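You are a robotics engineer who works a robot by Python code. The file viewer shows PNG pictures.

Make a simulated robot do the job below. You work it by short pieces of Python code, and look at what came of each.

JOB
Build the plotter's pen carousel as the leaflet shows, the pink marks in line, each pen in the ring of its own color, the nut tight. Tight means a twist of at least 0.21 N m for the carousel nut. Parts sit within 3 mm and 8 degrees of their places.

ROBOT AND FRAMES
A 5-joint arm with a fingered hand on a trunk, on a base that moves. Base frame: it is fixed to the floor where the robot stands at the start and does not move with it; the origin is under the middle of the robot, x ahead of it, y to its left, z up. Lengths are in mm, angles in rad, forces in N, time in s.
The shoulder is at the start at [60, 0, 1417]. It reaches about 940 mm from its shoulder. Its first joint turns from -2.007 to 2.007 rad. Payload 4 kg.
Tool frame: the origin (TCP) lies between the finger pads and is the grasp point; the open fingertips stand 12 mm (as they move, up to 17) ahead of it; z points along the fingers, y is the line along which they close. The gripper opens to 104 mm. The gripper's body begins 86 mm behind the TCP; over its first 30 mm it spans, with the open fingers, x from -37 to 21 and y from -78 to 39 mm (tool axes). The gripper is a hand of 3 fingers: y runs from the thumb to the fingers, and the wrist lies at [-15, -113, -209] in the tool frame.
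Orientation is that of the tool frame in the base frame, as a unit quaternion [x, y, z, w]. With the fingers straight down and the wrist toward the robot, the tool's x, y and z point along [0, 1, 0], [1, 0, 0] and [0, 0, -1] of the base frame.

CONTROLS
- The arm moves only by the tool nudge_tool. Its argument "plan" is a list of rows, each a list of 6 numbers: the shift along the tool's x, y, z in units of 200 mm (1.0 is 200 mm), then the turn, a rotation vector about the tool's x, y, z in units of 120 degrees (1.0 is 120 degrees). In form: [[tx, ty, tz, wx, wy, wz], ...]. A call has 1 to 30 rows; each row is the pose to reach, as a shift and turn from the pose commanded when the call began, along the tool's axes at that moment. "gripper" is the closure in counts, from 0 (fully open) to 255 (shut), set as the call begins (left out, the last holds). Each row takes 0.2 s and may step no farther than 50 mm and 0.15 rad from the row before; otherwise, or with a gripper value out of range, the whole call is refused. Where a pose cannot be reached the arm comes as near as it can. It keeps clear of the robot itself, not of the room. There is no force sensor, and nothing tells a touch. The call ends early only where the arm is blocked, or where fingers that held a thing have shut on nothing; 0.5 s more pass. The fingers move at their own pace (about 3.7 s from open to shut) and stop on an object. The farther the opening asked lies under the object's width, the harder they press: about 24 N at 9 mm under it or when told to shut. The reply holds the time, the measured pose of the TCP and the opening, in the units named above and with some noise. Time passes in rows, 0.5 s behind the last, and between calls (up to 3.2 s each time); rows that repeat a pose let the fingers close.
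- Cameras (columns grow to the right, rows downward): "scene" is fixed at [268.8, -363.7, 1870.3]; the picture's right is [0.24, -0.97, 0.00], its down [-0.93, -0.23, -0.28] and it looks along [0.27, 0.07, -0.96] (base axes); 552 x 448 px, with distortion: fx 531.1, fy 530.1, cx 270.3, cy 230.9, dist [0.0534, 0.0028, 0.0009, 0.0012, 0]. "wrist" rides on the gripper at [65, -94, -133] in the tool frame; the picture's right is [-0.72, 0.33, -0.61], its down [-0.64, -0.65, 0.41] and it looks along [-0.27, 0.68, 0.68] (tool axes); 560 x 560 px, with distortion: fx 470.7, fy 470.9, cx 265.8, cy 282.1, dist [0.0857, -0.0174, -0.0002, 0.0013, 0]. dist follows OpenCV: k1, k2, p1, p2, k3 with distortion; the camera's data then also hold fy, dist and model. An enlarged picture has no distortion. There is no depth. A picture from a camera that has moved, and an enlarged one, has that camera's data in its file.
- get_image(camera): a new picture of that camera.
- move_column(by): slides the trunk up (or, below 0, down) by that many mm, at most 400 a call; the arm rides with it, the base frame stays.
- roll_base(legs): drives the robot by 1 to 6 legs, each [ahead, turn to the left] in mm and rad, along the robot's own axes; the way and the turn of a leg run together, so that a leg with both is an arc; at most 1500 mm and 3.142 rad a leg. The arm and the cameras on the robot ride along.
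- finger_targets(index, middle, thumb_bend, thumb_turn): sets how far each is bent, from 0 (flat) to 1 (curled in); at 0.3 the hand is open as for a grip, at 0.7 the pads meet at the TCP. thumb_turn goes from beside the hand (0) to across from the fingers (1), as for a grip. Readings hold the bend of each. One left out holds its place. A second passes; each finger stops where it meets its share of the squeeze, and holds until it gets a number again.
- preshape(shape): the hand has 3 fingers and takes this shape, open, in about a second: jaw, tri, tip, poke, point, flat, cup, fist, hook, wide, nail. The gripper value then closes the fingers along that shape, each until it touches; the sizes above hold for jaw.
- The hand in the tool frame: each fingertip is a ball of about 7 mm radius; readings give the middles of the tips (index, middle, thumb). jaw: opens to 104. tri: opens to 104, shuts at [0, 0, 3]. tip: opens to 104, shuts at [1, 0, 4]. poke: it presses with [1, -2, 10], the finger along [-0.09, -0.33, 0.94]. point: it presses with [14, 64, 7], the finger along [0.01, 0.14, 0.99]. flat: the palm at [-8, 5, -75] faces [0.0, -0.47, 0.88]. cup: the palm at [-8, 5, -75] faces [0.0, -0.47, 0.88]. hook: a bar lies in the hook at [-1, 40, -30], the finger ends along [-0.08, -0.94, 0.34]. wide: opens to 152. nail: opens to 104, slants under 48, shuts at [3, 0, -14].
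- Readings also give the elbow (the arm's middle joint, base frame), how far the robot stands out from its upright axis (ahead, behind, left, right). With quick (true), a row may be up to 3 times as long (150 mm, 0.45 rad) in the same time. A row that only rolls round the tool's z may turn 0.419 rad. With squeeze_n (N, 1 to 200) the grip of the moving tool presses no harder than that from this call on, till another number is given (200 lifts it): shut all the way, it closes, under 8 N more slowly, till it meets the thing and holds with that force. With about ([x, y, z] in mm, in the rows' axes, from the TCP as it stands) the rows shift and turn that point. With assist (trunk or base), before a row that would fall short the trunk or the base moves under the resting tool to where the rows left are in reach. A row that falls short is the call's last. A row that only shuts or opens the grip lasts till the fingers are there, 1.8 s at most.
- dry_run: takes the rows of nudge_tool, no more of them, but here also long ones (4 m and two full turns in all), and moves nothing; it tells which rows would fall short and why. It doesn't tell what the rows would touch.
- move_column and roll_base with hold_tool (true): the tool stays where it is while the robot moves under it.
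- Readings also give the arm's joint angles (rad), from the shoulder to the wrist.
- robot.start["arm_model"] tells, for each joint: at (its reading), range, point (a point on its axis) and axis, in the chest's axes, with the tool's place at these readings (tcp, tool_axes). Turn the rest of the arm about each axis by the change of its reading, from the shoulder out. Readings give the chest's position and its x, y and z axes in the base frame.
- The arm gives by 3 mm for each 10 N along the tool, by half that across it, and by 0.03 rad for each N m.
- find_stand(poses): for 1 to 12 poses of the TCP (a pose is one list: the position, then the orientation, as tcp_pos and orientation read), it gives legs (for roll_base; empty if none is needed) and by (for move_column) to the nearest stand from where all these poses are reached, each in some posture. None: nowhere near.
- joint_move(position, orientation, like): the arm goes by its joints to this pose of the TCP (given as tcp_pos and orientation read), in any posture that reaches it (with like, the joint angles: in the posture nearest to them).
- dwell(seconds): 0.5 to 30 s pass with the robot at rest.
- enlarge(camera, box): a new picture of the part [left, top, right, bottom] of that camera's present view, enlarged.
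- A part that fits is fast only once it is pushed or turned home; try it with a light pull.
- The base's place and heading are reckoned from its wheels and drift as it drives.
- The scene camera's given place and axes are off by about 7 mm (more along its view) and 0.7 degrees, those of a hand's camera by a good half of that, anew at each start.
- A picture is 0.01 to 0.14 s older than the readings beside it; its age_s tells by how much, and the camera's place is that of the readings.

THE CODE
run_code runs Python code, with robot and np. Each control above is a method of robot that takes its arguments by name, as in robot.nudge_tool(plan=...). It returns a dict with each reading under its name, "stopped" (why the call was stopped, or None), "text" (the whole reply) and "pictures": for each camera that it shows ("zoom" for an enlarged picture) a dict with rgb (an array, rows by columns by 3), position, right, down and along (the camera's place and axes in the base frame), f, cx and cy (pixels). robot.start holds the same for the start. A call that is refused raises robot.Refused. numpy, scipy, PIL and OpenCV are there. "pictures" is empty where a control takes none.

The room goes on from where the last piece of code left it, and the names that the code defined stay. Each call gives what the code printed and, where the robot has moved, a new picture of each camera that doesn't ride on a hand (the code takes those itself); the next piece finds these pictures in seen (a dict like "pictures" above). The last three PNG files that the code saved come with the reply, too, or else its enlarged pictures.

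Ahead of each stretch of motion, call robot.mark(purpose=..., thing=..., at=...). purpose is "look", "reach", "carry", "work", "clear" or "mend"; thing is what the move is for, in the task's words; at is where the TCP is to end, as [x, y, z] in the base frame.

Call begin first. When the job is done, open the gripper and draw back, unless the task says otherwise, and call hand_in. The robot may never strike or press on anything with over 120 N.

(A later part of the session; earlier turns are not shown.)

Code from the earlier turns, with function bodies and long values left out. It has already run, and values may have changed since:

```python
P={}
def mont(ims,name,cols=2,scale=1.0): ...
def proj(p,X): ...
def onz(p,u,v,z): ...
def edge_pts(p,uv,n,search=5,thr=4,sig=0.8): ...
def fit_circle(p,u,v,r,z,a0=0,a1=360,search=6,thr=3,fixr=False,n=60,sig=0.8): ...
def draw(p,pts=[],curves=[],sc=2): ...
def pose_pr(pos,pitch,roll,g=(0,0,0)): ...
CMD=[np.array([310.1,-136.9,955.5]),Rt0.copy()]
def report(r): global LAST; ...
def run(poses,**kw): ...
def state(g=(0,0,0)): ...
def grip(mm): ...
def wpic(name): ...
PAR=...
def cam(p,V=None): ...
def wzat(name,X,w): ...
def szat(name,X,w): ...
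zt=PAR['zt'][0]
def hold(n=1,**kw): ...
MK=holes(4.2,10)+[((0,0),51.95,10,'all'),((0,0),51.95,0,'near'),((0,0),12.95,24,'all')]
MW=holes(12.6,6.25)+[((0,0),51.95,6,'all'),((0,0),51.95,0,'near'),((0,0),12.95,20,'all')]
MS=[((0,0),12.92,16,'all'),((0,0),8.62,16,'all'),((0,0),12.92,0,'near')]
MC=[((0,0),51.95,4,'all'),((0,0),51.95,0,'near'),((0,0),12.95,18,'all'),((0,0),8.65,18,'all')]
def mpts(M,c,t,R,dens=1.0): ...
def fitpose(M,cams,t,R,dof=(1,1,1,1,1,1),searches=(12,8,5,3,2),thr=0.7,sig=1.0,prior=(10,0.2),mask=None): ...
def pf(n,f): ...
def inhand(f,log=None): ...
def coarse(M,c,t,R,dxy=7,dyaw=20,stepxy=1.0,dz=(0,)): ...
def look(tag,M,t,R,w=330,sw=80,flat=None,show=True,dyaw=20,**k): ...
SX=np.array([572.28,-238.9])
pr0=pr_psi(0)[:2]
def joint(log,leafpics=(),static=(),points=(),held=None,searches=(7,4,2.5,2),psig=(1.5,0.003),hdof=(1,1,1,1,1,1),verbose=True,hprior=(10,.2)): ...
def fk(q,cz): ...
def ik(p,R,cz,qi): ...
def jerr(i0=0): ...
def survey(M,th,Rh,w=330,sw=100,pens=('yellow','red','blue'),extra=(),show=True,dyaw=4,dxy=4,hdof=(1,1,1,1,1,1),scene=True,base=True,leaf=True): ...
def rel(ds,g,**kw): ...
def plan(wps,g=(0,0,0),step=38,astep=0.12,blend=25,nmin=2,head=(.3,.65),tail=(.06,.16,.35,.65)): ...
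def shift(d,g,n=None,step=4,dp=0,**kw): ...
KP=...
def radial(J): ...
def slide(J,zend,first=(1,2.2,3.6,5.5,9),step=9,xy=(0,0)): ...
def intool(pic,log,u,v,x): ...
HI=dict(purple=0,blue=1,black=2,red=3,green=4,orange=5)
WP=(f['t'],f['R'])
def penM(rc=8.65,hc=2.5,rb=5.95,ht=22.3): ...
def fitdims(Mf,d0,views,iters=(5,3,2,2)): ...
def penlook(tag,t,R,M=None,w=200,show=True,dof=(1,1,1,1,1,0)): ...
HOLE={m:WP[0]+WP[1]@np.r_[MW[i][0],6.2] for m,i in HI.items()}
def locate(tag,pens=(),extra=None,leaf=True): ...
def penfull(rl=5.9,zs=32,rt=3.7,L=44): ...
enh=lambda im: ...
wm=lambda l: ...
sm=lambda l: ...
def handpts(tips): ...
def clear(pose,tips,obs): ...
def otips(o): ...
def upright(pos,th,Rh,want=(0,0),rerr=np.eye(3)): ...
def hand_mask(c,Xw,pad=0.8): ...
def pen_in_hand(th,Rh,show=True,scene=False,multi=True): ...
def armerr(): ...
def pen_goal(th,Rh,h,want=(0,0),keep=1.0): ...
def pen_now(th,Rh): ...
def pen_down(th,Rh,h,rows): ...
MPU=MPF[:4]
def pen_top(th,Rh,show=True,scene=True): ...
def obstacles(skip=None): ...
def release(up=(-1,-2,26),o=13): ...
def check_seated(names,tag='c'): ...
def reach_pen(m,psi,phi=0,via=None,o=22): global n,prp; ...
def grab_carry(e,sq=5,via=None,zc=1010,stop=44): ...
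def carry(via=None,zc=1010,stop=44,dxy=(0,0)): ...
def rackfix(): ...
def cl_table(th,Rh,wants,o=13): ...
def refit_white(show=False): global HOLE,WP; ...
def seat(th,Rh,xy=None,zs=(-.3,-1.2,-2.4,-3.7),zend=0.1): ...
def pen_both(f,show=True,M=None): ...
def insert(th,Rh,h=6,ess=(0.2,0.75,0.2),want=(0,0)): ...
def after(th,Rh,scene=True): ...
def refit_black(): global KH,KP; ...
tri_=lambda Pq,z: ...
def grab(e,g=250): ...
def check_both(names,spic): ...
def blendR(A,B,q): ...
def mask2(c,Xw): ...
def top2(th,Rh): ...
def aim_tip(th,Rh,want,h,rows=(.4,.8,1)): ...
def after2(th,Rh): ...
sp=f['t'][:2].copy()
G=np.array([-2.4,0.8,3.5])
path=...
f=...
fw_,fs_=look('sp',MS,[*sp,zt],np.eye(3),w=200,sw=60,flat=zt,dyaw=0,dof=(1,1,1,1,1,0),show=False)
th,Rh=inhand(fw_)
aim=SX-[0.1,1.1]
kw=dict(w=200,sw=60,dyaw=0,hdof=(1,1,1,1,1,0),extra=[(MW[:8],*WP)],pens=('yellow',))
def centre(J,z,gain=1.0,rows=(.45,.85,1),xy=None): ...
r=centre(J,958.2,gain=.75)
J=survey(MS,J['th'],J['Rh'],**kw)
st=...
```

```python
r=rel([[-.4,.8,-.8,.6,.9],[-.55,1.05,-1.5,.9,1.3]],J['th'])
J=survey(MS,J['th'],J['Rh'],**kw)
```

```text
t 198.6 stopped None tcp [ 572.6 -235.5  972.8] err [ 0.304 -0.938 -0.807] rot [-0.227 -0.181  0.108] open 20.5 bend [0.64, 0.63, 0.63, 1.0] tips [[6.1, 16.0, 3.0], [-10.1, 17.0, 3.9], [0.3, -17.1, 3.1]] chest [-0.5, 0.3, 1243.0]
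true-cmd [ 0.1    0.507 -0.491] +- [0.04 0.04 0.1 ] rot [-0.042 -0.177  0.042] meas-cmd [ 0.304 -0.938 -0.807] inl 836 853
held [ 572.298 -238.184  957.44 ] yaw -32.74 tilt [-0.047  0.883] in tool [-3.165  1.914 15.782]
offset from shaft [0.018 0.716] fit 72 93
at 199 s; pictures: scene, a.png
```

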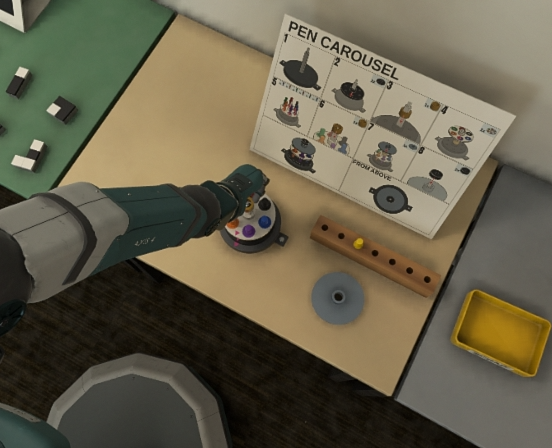

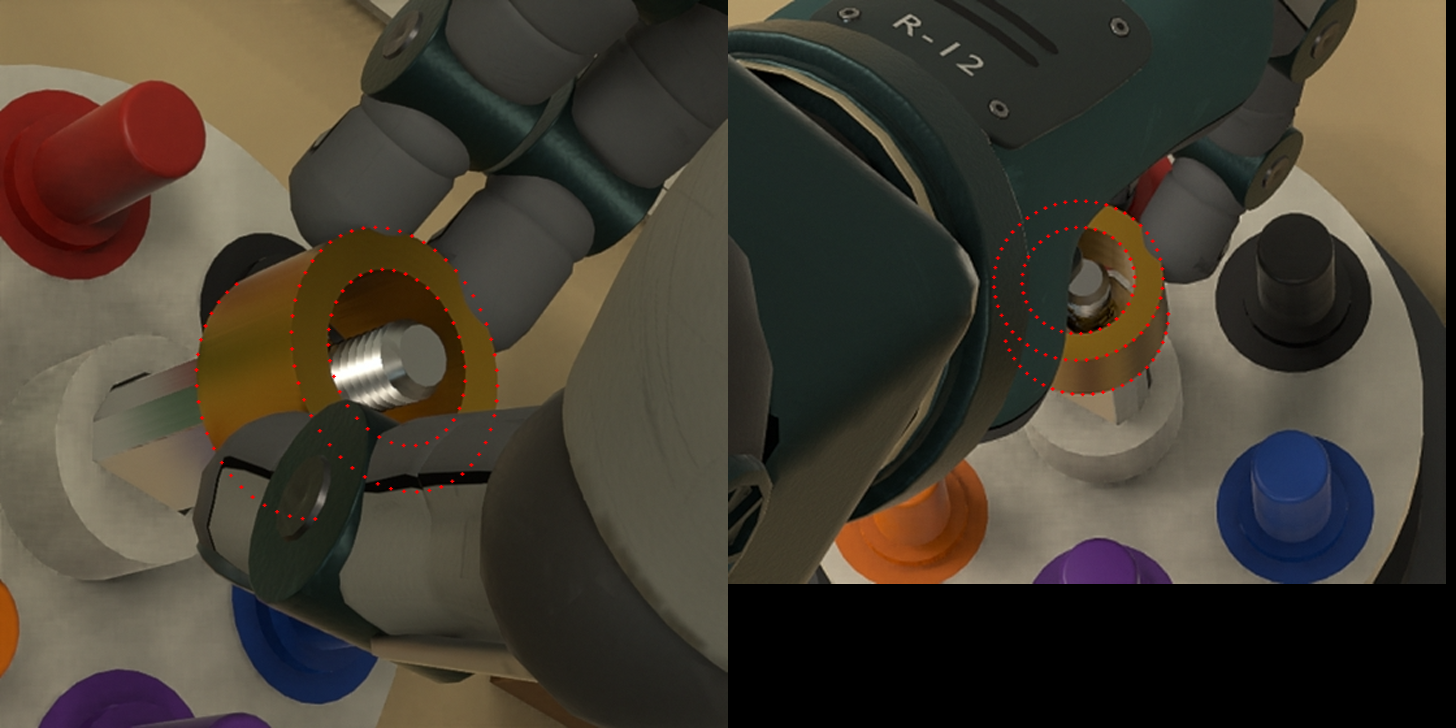

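```python
r=rel([[.1,-.45,-.4],[.1,-.55,-1.2],[.1,-.55,-2.4],[.1,-.55,-3.8]],J['th'])
th0=J['th']; J=survey(MS,J['th'],J['Rh'],**kw)
if J['t'][2]<955.2 and np.linalg.norm(J['th']-th0)<1.3:
    r=slide(J,930.5,first=(2,6),xy=(SX-J['t'][:2])*.5); J=survey(MS,J['th'],J['Rh'],**kw)
```

```text
t 199.6 stopped None tcp [ 573.6 -233.8  969.1] err [ 1.201  1.312 -0.707] rot [ 0.024 -0.149  0.052] open 20.5 bend [0.64, 0.63, 0.63, 1.0] tips [[6.1, 16.0, 3.0], [-10.1, 17.0, 3.9], [0.3, -17.1, 3.1]] chest [-0.5, 0.3, 1243.0]
true-cmd [-0.147  1.091  0.579] +- [0.04 0.04 0.09] rot [-0.018 -0.16   0.065] meas-cmd [ 1.201  1.312 -0.707] inl 840 854
held [ 572.199 -238.221  954.632] yaw -32.76 tilt [-0.097  0.914] in tool [-3.215  1.993 15.859]
offset from shaft [-0.081  0.679] fit 68 93
t 201.2 stopped None tcp [ 571.4 -235.9  947.1] err [-1.042 -0.448  1.425] rot [-0.138 -0.121 -0.074] open 20.5 bend [0.64, 0.63, 0.63, 1.0] tips [[6.1, 16.0, 3.0], [-10.1, 17.0, 3.9], [0.3, -17.1, 3.1]] chest [-0.6, 0.3, 1243.0]
true-cmd [-0.206  0.609  0.573] +- [0.04 0.04 0.08] rot [-0.097 -0.2    0.069] meas-cmd [-1.042 -0.448  1.425] inl 829 862
held [ 571.941 -239.155  930.608] yaw -32.79 tilt [0.525 1.553] in tool [-3.398  1.792 15.766]
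offset from shaft [-0.339 -0.255] fit 64 90
at 201 s; pictures: scene, a.png
```

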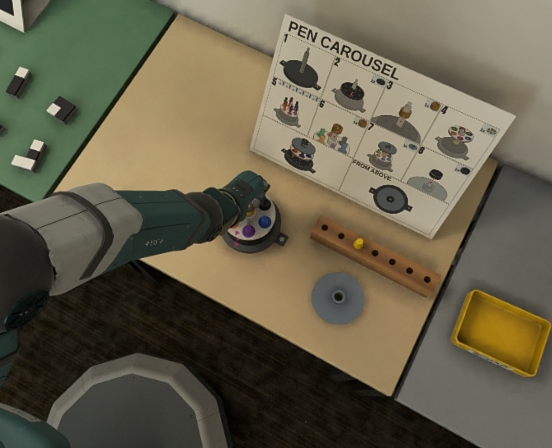

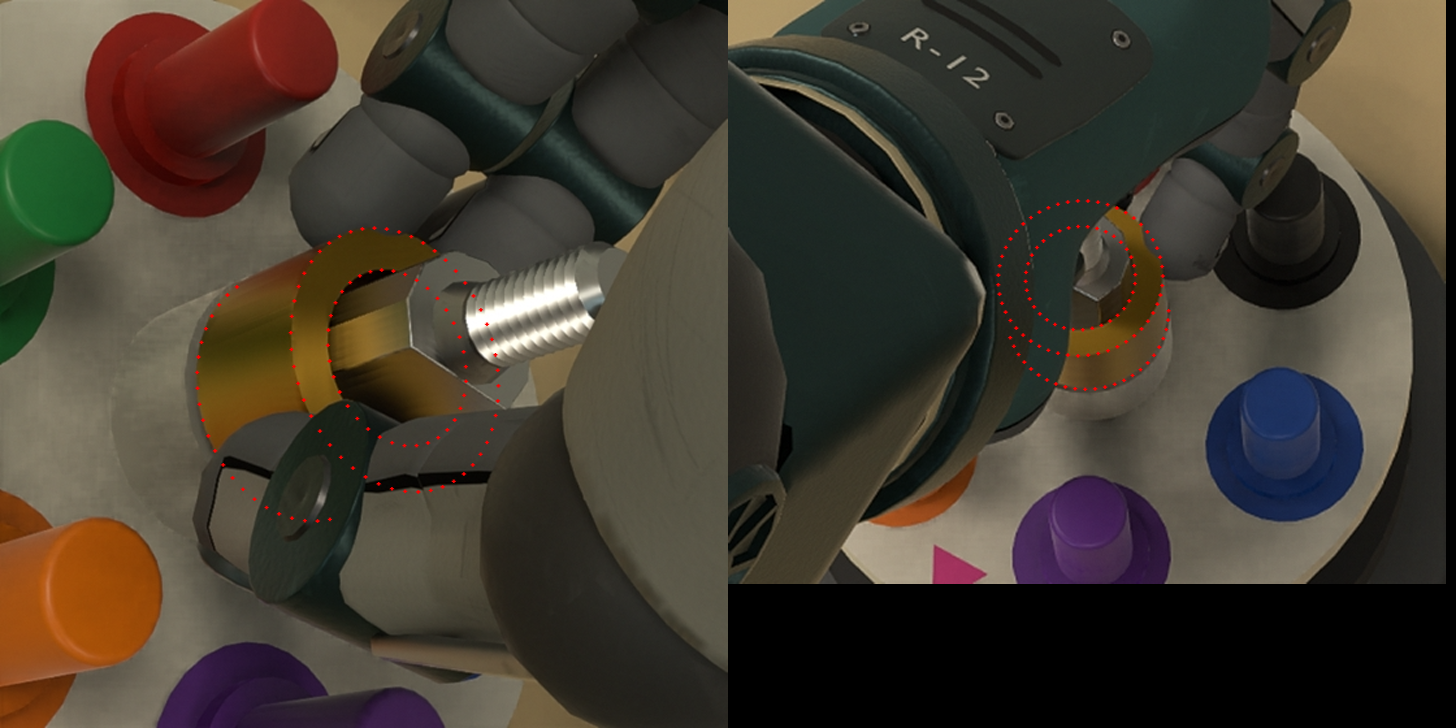

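```python
robot.mark(purpose='clear',thing='second brass spacer',at=[570,-240,975])
r=rel([[0,0,0],[0,0,4],[0,0,12],[-1,-2,22],[-2,-5,29]],G,gripper=grip(29))
szat('tmp',[*PAR['cov'],860],80); f=fitpose(MC,[cam('tmp')],[*PAR['cov'],zt],np.eye(3),dof=(1,1,0,0,0,0)); pf('cover',f); cv_=f['t'][:2].copy()
st=state(G); tg=cv_-[.3,1.4]
path=plan([[st[0]-32,st[1]-68,985,*pr0],[*tg,925,*pr0],[*tg,zt+4+10.2,*pr0]],G,blend=(30,46),step=32)
print([round(clear(p_,otips(38),obstacles()+[(cv_,13,868.5)]).min()) for p_ in path])
robot.mark(purpose='reach',thing='cover disc',at=[float(v) for v in path[-1][0]])
r=run(path,gripper=grip(38))
fw_,fs_=look('cv',MC,[*cv_,zt],np.eye(3),flat=zt,dyaw=0,dof=(1,1,1,1,1,0))
refit_white(); f=fitpose(MS,[cam('s_k')],[*SX,928.4],np.eye(3),dof=(1,1,0,0,0,0),searches=(5,3,2)); pf('spacer 2',f)
mont([P['s_k']['rgb']],'b.png',cols=1,scale=1.3)
```

```text
t 203.2 stopped None tcp [ 571.1 -239.4  973.5] err [ 0.633  1.055 -1.175] rot [-0.18  -0.285  0.06 ] open 29.5 bend [0.6, 0.59, 0.59, 1.0] tips [[6.5, 21.4, 2.8], [-10.3, 22.2, 3.5], [-1.2, -23.2, 3.8]] chest [-0.6, 0.4, 1243.0]
cover [ 464.763 -444.519  850.431] yaw 0.0 tilt [0. 0.] 170 255 0.48
[14, 25, 41, 59, 79, 68, 59, 53, 29, 12, 6, 6, 6]
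t 206.3 stopped None tcp [ 467.9 -443.5  866.8] err [ 2.15   0.24  -1.331] rot [ 0.04  -0.107 -0.043] open 38.6 bend [0.56, 0.55, 0.56, 1.0] tips [[6.0, 25.6, 3.9], [-10.2, 26.0, 3.6], [-0.8, -26.6, 2.4]] chest [-0.5, 0.1, 1243.0]
wrist [ 464.133 -446.115  849.127] yaw -0.0 tilt [0.01  0.371] 198 221 0.42
scene [ 464.695 -444.526  850.431] yaw -24.96 tilt [0. 0.] 116 157 0.39
origin in tool [-3.686  0.111 18.335] tips r [27.3   26.778 26.787] z [14.373 14.585 16.068]
white [ 572.193 -239.061  908.4  ] yaw 164.73 tilt [0.079 0.055] 422 458 0.26
spacer 2 [ 571.532 -239.086  928.4  ] yaw 0.0 tilt [0. 0.] 96 108 0.26
at 206 s; pictures: scene, a.png, b.png
```

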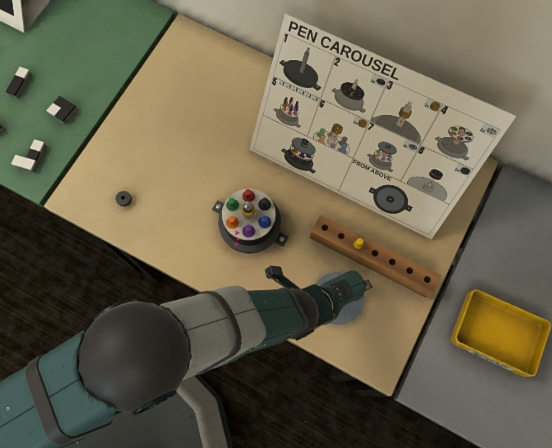

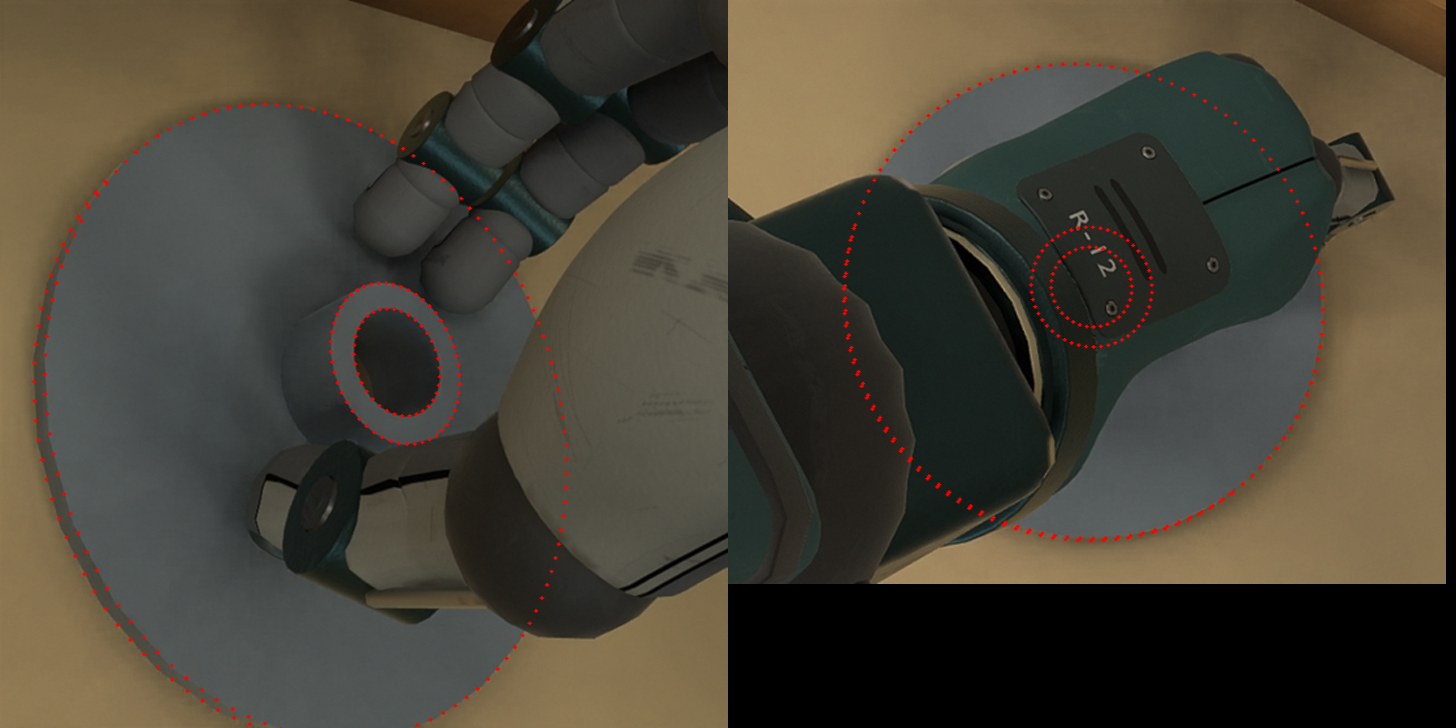

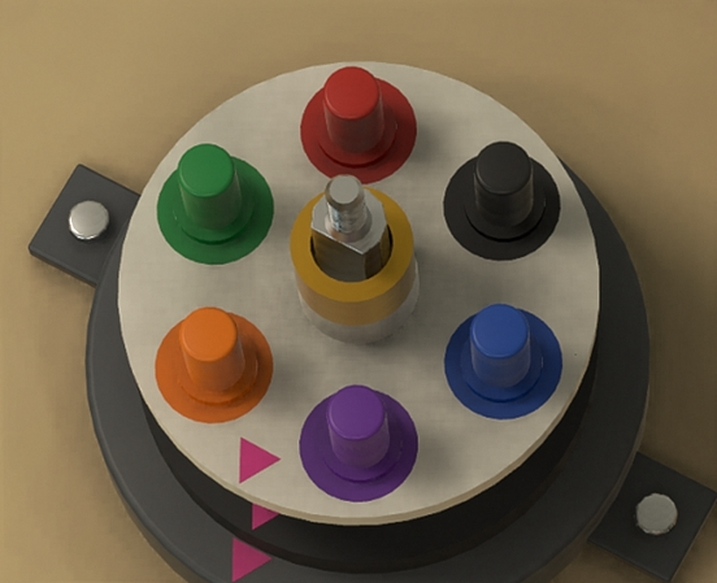

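```python
e=CMD[1]@np.array([-1.1,-.6,.5])
r=rel([e]*4,G,gripper=grip(12),squeeze_n=10)
fw_,fs_=look('cv',MC,[*cv_,zt],np.eye(3),flat=zt,dyaw=0,dof=(1,1,1,1,1,0),show=False)
th,Rh=inhand(fw_)
assert np.abs(fw_['tilt']).max()<2 and fw_['n']>150 and r['opening']<23.5
robot.mark(purpose='carry',thing='cover disc onto the shaft',at=[572,-236,963])
st=state(th); aim=SX-[0.1,0.5]
r=run(plan([[st[0],st[1],1006,*pr0],[*aim,1006,*pr0],[*aim,961.5,*pr0]],th,blend=(90,24),step=30))
kwc=dict(dyaw=0,hdof=(1,1,1,1,1,0),extra=[(MW[7:8],*WP),(MK[7:8],*KP)],pens=('yellow',))
J=survey(MC,th,Rh,**kwc); print(radial(J))
```

```text
t 207.3 stopped None tcp [ 465.4 -444.3  867.3] err [ 0.87  -0.289 -0.331] rot [-0.     0.    -0.046] open 21.7 bend [0.62, 0.63, 0.62, 1.0] tips [[5.2, 18.1, 4.3], [-10.5, 17.2, 3.5], [0.4, -15.5, 1.9]] chest [-0.6, 0.2, 1243.0]
wrist [ 464.662 -447.503  848.864] yaw 0.0 tilt [ 0.374 -0.259] 181 216 0.44
scene [ 465.259 -446.106  850.431] yaw -25.28 tilt [0. 0.] 121 166 0.4
origin in tool [-2.42   2.332 18.602] tips r [17.401 16.834 18.175] z [14.438 15.2   16.569]
t 211.0 stopped None tcp [ 569.5 -235.8  979.2] err [-1.663  0.397 -0.902] rot [-0.061  0.098  0.182] open 21.7 bend [0.62, 0.63, 0.61, 1.0] tips [[5.2, 18.1, 4.3], [-11.2, 16.0, 4.0], [0.9, -17.3, 1.8]] chest [-0.5, 0.3, 1243.0]
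true-cmd [-0.009  0.78  -0.703] +- [0.07 0.08 0.19] rot [-0.026  0.115  0.155] meas-cmd [-1.663  0.397 -0.902] inl 660 709
held [ 571.233 -236.989  961.546] yaw 22.96 tilt [ 2.695 -1.706] in tool [-1.353  0.794 17.853]
offset from shaft [-1.047  1.911] fit 187 214
(np.float64(3.1722264306133146), np.float64(-0.33340408116927694))
at 211 s; pictures: scene, a.png
```

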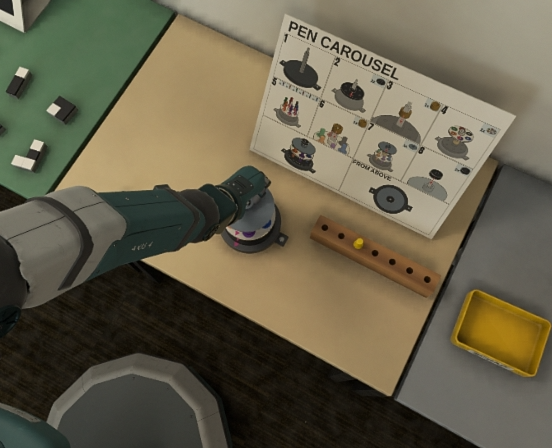

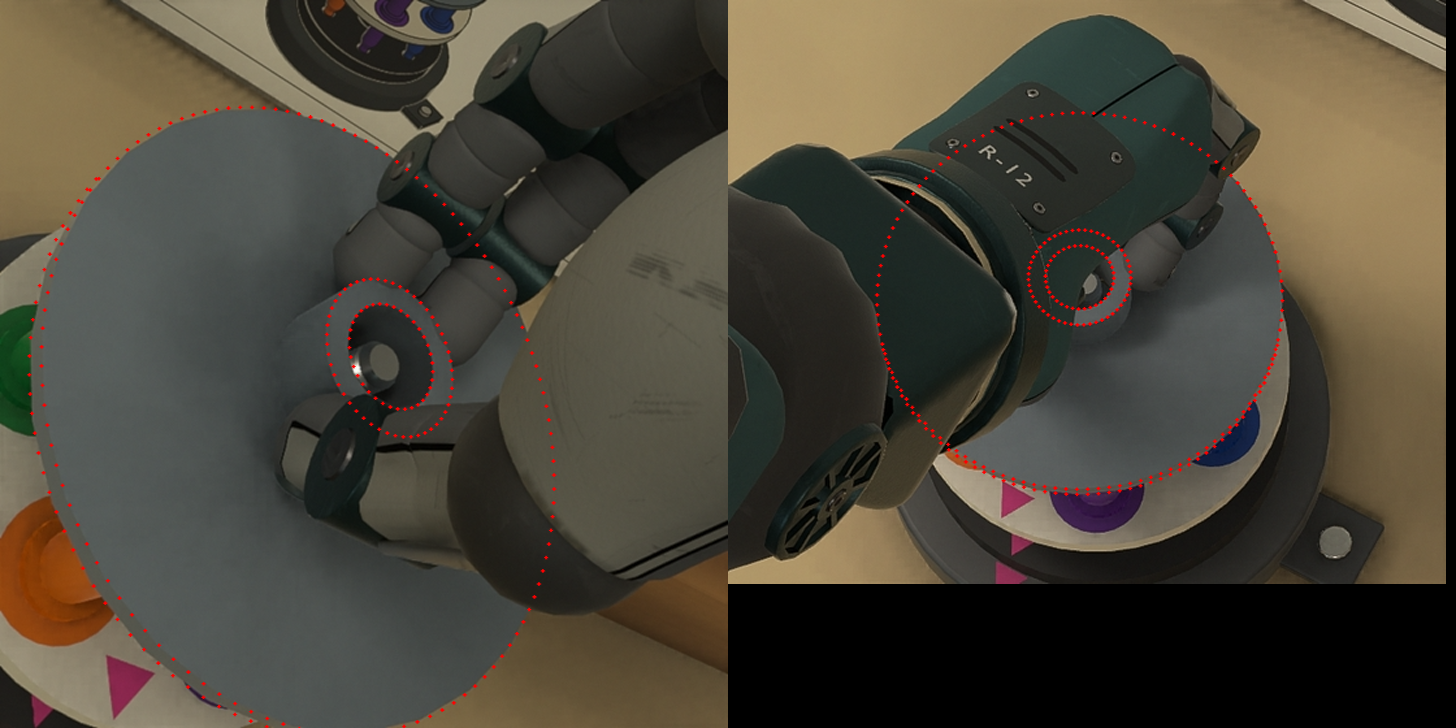

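```python
r=centre(J,958.2,gain=.9)
J=survey(MC,J['th'],J['Rh'],**kwc)
```

```text
corr [ 0.942 -1.72  -3.346] [-3.175 -0.531]
t 211.8 stopped None tcp [ 572.4 -238.   976.3] err [ 1.145 -0.611 -0.376] rot [ 0.159 -0.023 -0.194] open 20.4 bend [0.63, 0.63, 0.63, 1.0] tips [[6.2, 17.6, 2.8], [-11.2, 16.0, 4.0], [-1.4, -17.0, 2.8]] chest [-0.5, 0.3, 1243.0]
true-cmd [0.593 0.248 0.22 ] +- [0.08 0.08 0.21] rot [ 0.167 -0.029 -0.167] meas-cmd [ 1.145 -0.611 -0.376] inl 605 689
held [ 572.984 -240.27   958.358] yaw 23.02 tilt [-3.249  0.732] in tool [-2.249  1.383 18.648]
offset from shaft [ 0.704 -1.37 ] fit 175 213
at 212 s; pictures: scene, a.png
```

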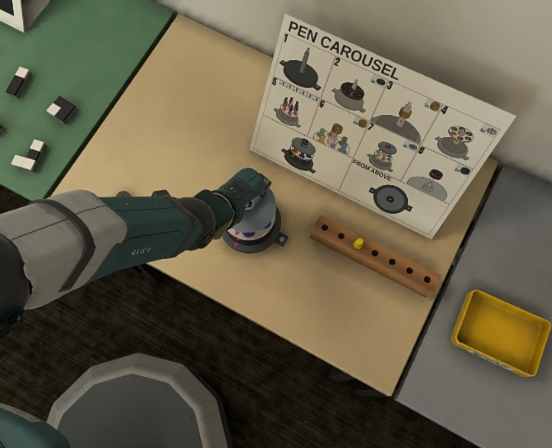

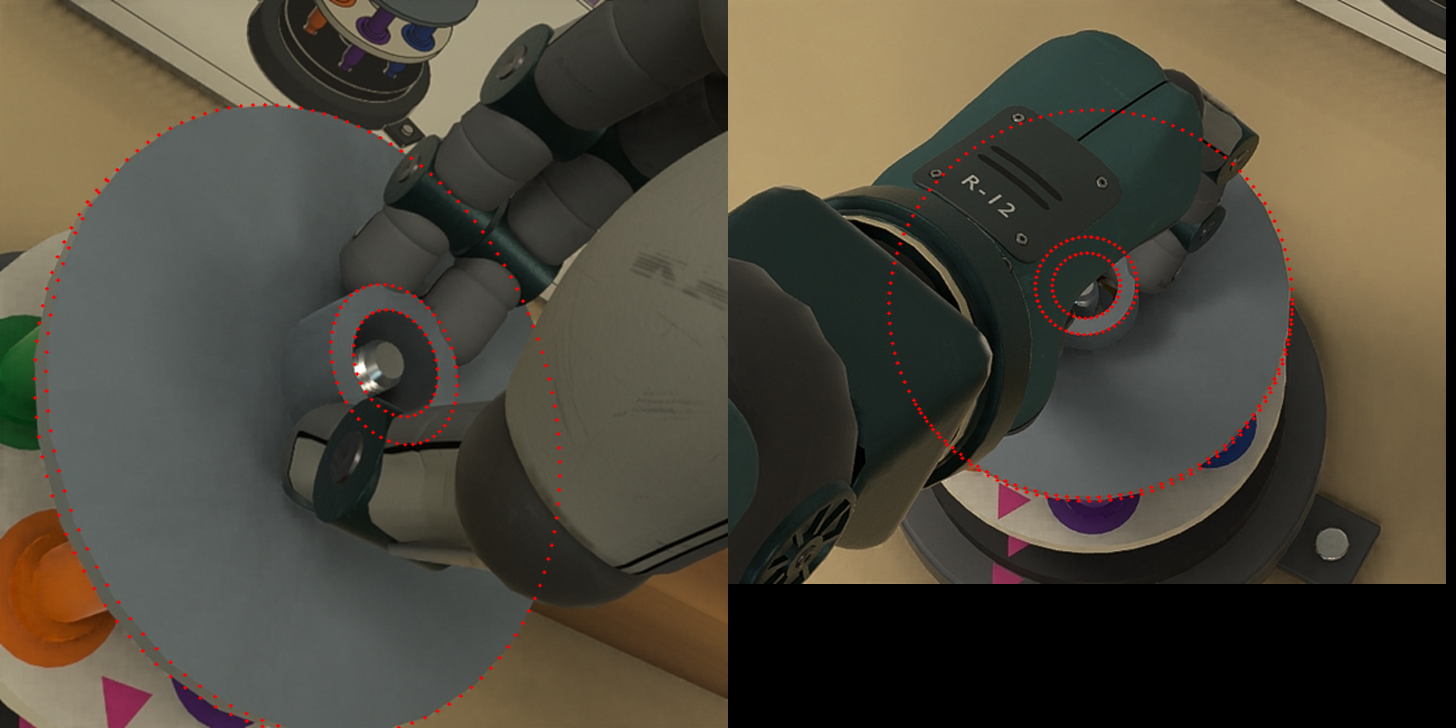

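```python
r=rel([[-.3,.6,-.1,1.3,0],[-.5,1.0,-.2,2.4,0],[-.5,1.0,-.3,2.4,0]],J['th'],gripper=255)
J=survey(MC,J['th'],J['Rh'],**kwc)
```

```text
t 212.6 stopped None tcp [ 571.4 -236.4  976.6] err [-0.049  0.336  0.138] rot [ 0.134 -0.164 -0.235] open 20.4 bend [0.63, 0.63, 0.63, 1.0] tips [[6.2, 17.6, 2.8], [-11.2, 16.0, 4.0], [0.3, -16.7, 3.0]] chest [-0.5, 0.3, 1243.0]
true-cmd [0.767 0.64  0.548] +- [0.07 0.08 0.19] rot [ 0.144 -0.157 -0.219] meas-cmd [-0.049  0.336  0.138] inl 648 704
held [ 572.558 -238.403  958.844] yaw 23.0 tilt [-1.087 -0.812] in tool [-1.88   1.054 18.187]
offset from shaft [0.278 0.497] fit 181 221
at 213 s; pictures: scene, a.png
```

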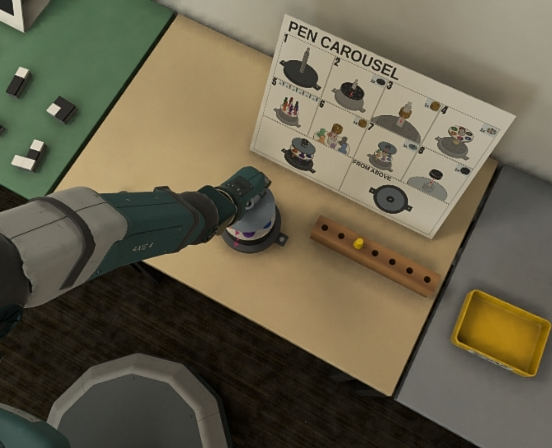

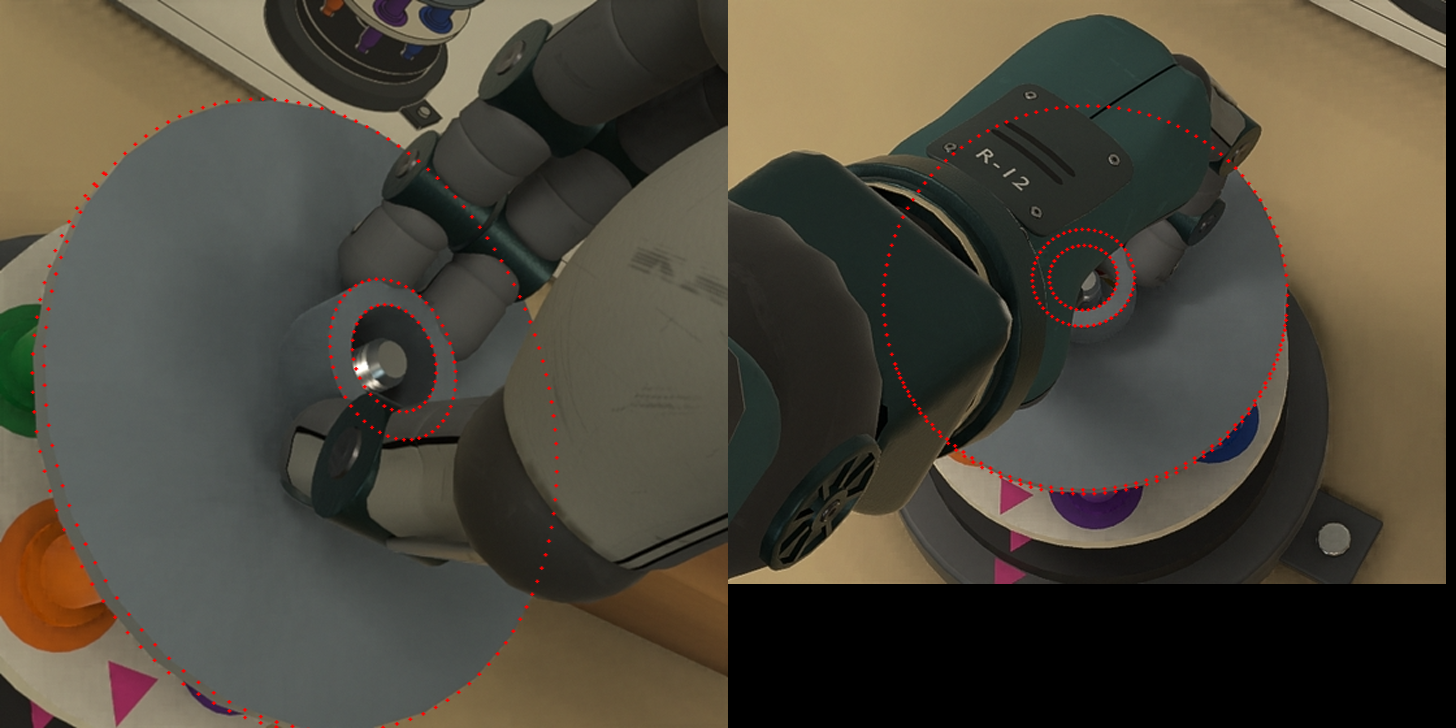

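```python
import inspect
r=rel([[-.2,-.35,-.6],[-.25,-.45,-1.6],[-.25,-.45,-3],[-.25,-.45,-4.6]],J['th'])
J=survey(MC,J['th'],J['Rh'],**kwc)
```

```text
t 213.8 stopped None tcp [ 570.5 -237.3  972.6] err [-0.701 -0.114  0.738] rot [-0.024 -0.128 -0.184] open 20.4 bend [0.62, 0.63, 0.63, 1.0] tips [[6.5, 16.7, 4.5], [-11.2, 16.0, 4.0], [0.3, -16.7, 3.0]] chest [-0.5, 0.3, 1243.0]
true-cmd [-0.623  0.573  0.8  ] +- [0.07 0.07 0.19] rot [ 0.098 -0.118 -0.208] meas-cmd [-0.701 -0.114  0.738] inl 683 713
held [ 571.374 -238.757  954.338] yaw 22.98 tilt [-0.829 -0.545] in tool [-1.515  1.393 18.351]
offset from shaft [-0.906  0.143] fit 186 221
at 214 s; pictures: scene, a.png
```

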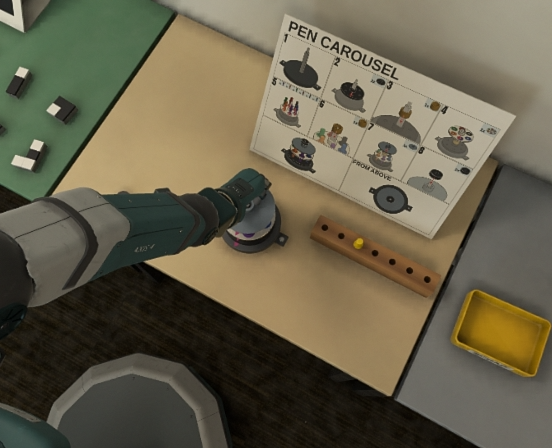

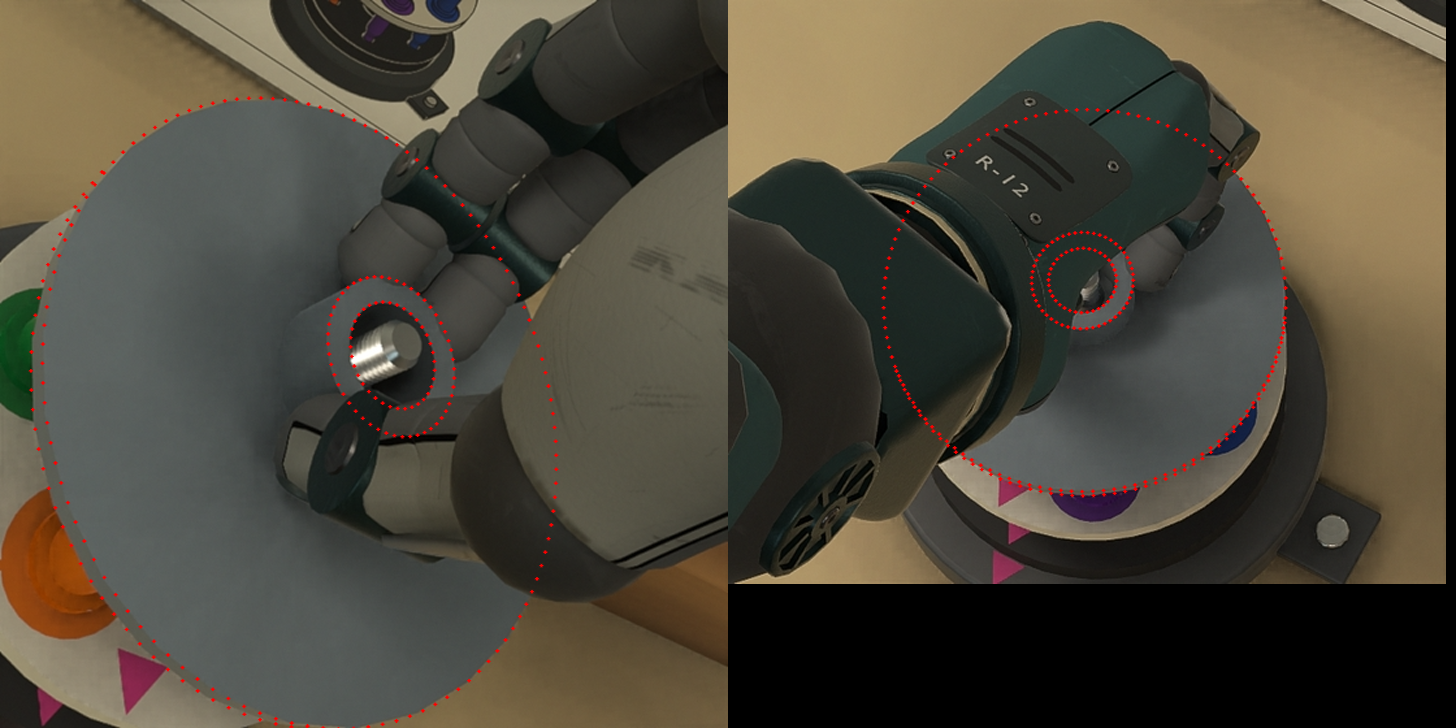

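```python
r=rel([[.2,0,-2],[.3,0,-5],[.35,0,-7.8],[.35,0,-9.4],[.35,0,-10.1]],J['th'])
J=survey(MC,J['th'],J['Rh'],**kwc)
r=robot.enlarge(camera='scene',box=[270,90,480,240])
from PIL import Image
Image.fromarray(r['pictures']['zoom']['rgb']).save('b.png')
```

```text
t 214.9 stopped None tcp [ 570.7 -237.1  961.5] err [-0.85   0.086 -0.262] rot [ 0.073 -0.067 -0.2  ] open 20.4 bend [0.62, 0.63, 0.63, 1.0] tips [[6.5, 16.7, 4.5], [-11.2, 16.0, 4.0], [0.8, -17.0, 2.8]] chest [-0.5, 0.3, 1243.0]
true-cmd [-0.686  0.631  1.478] +- [0.07 0.06 0.18] rot [ 0.143 -0.083 -0.221] meas-cmd [-0.85   0.086 -0.262] inl 666 705
held [ 571.729 -239.126  944.545] yaw 23.0 tilt [-0.633  0.081] in tool [-1.874  1.654 18.724]
offset from shaft [-0.551 -0.226] fit 169 216
at 215 s; pictures: scene, a.png, b.png
```

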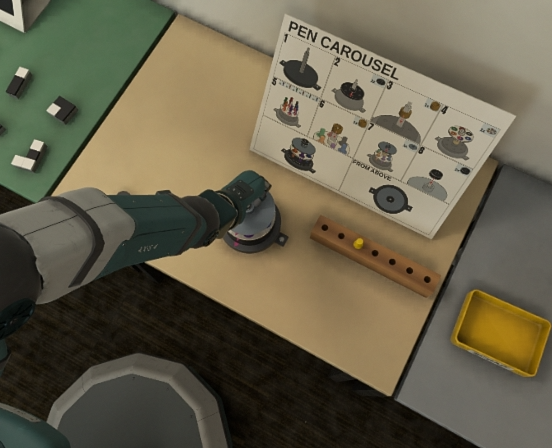

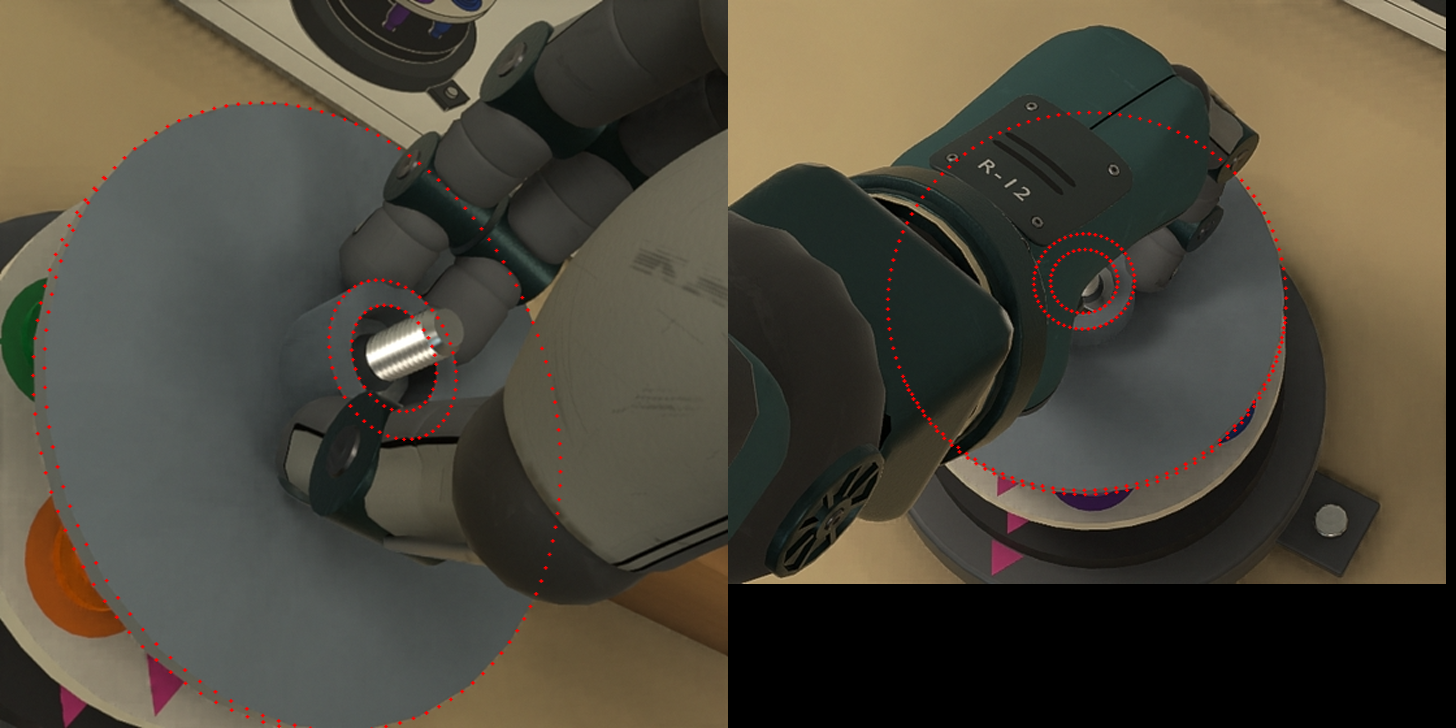

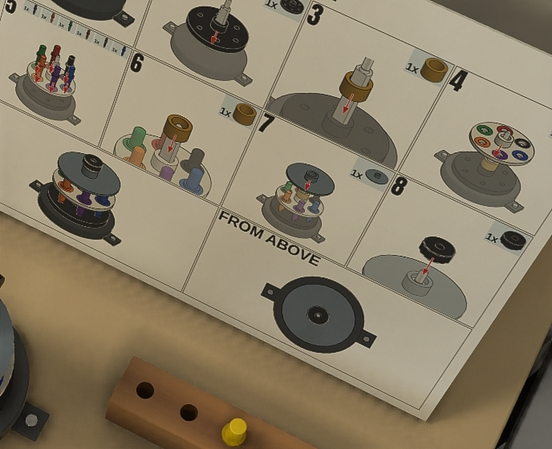

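```python
st=state(G); print(st,pr0)
robot.mark(purpose='clear',thing='cover disc',at=[float(v) for v in CMD[0]+[0,0,36]])
ps=[(CMD[0].copy(),CMD[1].copy())]+plan([[*st[:2],st[2]+36,*pr0]],G,step=16,tail=(.6,))
r=run(ps,gripper=grip(46))
NX=np.array(PAR['nut'][:2],float); print(NX)
robot.mark(purpose='reach',thing='carousel nut',at=[float(v) for v in pose_pr([*NX,zt+9],*pr0,G)[0]])
ps=plan([[566,-130,1002,*pr0],[*NX,950,*pr0],[*NX,zt+38,*pr0]],G,blend=60)
print(len(ps)); r=run(ps)
wzat('wn',[*NX,zt+8],150); szat('sn',[*NX,zt+8],40); wpic('wfull') if 'name' in inspect.signature(wpic).parameters else None
szat('scar',[*SX,940],90)
mont([enh(P['wn']['rgb']),P['scar']['rgb']],'a.png')
print(MS,MC)
```

```text
[ 571.253 -239.732  958.286    2.482   -0.009] (np.float64(2.495846677112671), np.float64(6.768911269817884e-05))
t 217.1 stopped None tcp [ 571.7 -237.1  997.7] err [ 0.096  0.127 -0.086] rot [-0.135 -0.218  0.159] open 45.3 bend [0.53, 0.53, 0.53, 1.0] tips [[6.2, 30.3, 3.8], [-11.0, 30.3, 4.2], [0.2, -31.2, 3.0]] chest [-0.7, 0.4, 1243.0]
[559.203  26.258]
13
t 220.0 stopped None tcp [557.9  28.9 891.5] err [-0.437  0.265 -0.431] rot [-0.078 -0.244 -0.105] open 45.3 bend [0.53, 0.53, 0.53, 1.0] tips [[6.2, 30.3, 3.8], [-11.0, 30.3, 4.2], [0.2, -31.2, 3.0]] chest [-0.5, 0.4, 1243.0]
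[((0, 0), 12.92, 16, 'all'), ((0, 0), 8.62, 16, 'all'), ((0, 0), 12.92, 0, 'near')] [((0, 0), 51.95, 4, 'all'), ((0, 0), 51.95, 0, 'near'), ((0, 0), 12.95, 18, 'all'), ((0, 0), 8.65, 18, 'all')]
at 220 s; pictures: scene, a.png
```

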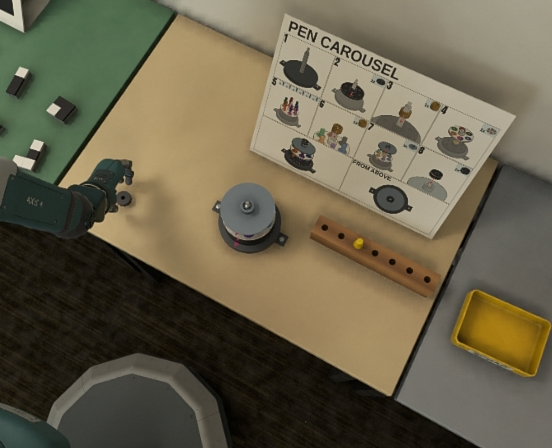

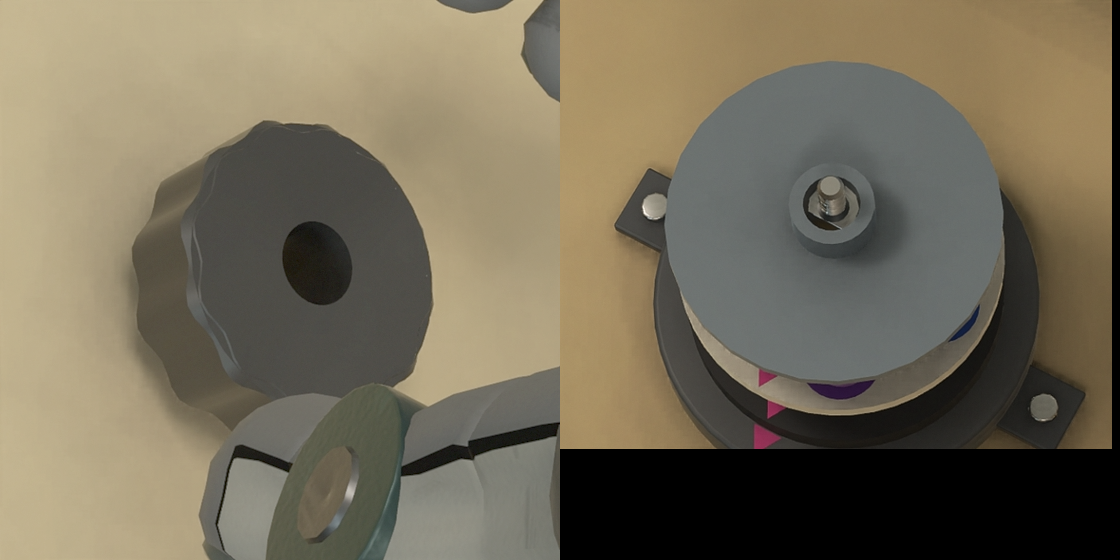

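```python
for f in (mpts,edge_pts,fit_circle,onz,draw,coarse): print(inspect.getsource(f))
cw=cam('wn'); cs=cam('sn')
# lobes: bottom outline and top outline by eye
bot=[(160,183),(133,258),(139,321),(170,392)]
print([onz(cw,np.array(b,float),zt) for b in bot])
for h in (10,11,12,13,14):
    print(h,onz(cw,np.array([317.,263]),zt+h),[onz(cw,np.array(b,float),zt+h-.7) for b in [(213,152),(183,228),(191,300),(227,370),(265,121)]])
mont([enh(P['sn']['rgb'])],'a.png')
```

```text
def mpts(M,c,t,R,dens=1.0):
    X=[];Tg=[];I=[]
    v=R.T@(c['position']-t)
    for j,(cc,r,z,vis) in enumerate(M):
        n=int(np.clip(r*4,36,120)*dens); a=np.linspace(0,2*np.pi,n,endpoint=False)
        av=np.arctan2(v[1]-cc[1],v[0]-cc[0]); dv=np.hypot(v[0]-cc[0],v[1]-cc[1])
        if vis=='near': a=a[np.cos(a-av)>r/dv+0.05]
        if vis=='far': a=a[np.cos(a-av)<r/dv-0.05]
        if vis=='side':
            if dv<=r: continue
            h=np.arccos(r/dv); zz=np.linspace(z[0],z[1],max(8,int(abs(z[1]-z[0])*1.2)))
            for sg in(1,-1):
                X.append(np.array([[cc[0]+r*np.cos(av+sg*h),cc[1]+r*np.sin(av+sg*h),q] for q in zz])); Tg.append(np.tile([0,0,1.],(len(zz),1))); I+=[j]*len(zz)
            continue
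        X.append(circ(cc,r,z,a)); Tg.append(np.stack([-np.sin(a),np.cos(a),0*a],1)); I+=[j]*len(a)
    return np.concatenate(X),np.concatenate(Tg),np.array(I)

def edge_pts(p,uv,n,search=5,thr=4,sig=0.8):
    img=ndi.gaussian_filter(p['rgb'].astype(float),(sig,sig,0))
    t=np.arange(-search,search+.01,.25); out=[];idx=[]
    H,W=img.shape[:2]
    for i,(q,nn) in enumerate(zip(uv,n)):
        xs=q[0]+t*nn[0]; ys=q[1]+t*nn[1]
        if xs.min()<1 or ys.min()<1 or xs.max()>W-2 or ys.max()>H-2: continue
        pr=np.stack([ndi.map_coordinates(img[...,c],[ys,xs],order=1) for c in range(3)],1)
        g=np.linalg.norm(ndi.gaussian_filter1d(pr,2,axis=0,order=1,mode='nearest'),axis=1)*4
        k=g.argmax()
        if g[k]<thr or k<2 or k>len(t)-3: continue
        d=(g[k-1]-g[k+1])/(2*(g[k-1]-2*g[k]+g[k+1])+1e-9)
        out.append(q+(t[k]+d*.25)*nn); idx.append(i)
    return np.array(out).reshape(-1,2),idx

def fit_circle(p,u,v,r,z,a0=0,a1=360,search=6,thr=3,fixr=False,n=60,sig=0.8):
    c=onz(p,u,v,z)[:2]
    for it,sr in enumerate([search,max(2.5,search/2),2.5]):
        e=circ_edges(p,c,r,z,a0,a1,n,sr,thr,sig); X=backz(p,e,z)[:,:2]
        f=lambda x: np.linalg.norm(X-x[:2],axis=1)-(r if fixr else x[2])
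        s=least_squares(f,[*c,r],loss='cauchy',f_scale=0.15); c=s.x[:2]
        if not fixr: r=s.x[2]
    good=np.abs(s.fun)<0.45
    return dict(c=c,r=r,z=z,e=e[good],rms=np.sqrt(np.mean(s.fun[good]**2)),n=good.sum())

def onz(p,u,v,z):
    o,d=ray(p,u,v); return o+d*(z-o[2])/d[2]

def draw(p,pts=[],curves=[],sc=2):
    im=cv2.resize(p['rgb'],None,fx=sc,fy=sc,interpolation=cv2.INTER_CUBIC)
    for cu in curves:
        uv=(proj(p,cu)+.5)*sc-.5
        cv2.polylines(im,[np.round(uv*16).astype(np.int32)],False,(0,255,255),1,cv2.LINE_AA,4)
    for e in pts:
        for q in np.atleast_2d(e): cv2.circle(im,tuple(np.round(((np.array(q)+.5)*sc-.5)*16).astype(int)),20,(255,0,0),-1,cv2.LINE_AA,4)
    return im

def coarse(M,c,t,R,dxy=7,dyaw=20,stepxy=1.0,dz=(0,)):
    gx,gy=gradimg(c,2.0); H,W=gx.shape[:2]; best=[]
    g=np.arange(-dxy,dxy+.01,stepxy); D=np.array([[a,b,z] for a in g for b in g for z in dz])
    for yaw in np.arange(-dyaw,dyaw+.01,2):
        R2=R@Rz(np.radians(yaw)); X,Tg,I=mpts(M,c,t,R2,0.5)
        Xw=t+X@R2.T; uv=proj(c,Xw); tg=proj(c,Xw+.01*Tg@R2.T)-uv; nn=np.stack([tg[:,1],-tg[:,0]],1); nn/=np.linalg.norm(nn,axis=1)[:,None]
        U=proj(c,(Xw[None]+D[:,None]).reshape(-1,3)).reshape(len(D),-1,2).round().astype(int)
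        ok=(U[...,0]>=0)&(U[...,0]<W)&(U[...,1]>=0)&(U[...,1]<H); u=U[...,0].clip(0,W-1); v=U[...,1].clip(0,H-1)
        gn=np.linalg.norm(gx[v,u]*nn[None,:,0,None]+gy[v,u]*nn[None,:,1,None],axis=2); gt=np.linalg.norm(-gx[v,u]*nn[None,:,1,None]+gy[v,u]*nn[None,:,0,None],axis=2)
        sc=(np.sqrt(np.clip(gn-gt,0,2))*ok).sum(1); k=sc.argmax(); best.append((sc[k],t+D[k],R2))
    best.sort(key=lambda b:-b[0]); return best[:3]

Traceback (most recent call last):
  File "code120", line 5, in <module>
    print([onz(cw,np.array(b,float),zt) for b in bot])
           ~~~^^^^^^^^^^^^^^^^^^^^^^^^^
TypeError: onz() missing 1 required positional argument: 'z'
at 220 s; pictures: none, as the robot has not moved
```

```python
B=np.array([onz(cw,*b,zt) for b in bot]); print(B)
for h in (10,11,12,13,14):
    fc=fit_circle(cw,317,263,4.35,zt+h,thr=1); 
    T_=np.array([onz(cw,*b,zt+h-.7) for b in [(210,153),(183,228),(191,300),(227,370),(265,121)]])
    fs=fit_circle(cs,*proj(cs,np.r_[NX,zt+14])[0],4.35,zt+h,thr=1)
    print(h,fc['c'],fc['r'],fs['c'],fs['r'],(T_[:4,:2]-B[:,:2]).mean(0),np.linalg.norm(T_[:,:2]-fc['c'],axis=1),np.linalg.norm(B[:,:2]-fc['c'],axis=1),np.degrees(np.arctan2(*(B[:,:2]-fc['c']).T[::-1])))
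mont([enh(P['sn']['rgb'])],'a.png')
```

```text
[[564.328  41.071 850.431]
 [555.171  39.401 850.431]
 [549.872  35.319 850.431]
 [545.699  28.473 850.431]]
10 [562.838  24.214] 4.560951950310901 [560.352  27.843] 4.400343351767263 [ 0.938 -0.494] [16.745 16.392 16.244 16.445 16.435] [16.922 17.012 17.072 17.66 ] [ 84.952 116.79  139.423 166.047]
11 [562.206  24.643] 4.531787521852387 [560.064  27.46 ] 4.396039834174181 [ 0.361 -0.14 ] [16.637 16.285 16.137 16.337 16.33 ] [16.564 16.349 16.313 16.945] [ 82.642 115.489 139.122 166.938]
12 [561.574  25.072] 4.502623082428187 [559.776  27.076] 4.391736313338491 [-0.217  0.215] [16.529 16.177 16.031 16.229 16.226] [16.234 15.695 15.554 16.235] [ 80.234 114.079 138.792 167.907]
13 [560.942  25.5  ] 4.473458640108467 [559.489  26.693] 4.387432788890537 [-0.795  0.569] [16.421 16.07  15.924 16.121 16.122] [15.934 15.051 14.797 15.529] [ 77.731 112.547 138.427 168.965]
14 [560.309  25.929] 4.444294216739037 [559.201  26.31 ] 4.383129267614726 [-1.373  0.924] [16.313 15.963 15.817 16.013 16.017] [15.666 14.419 14.04  14.83 ] [ 75.138 110.879 138.024 170.123]
at 220 s; pictures: a.png
```

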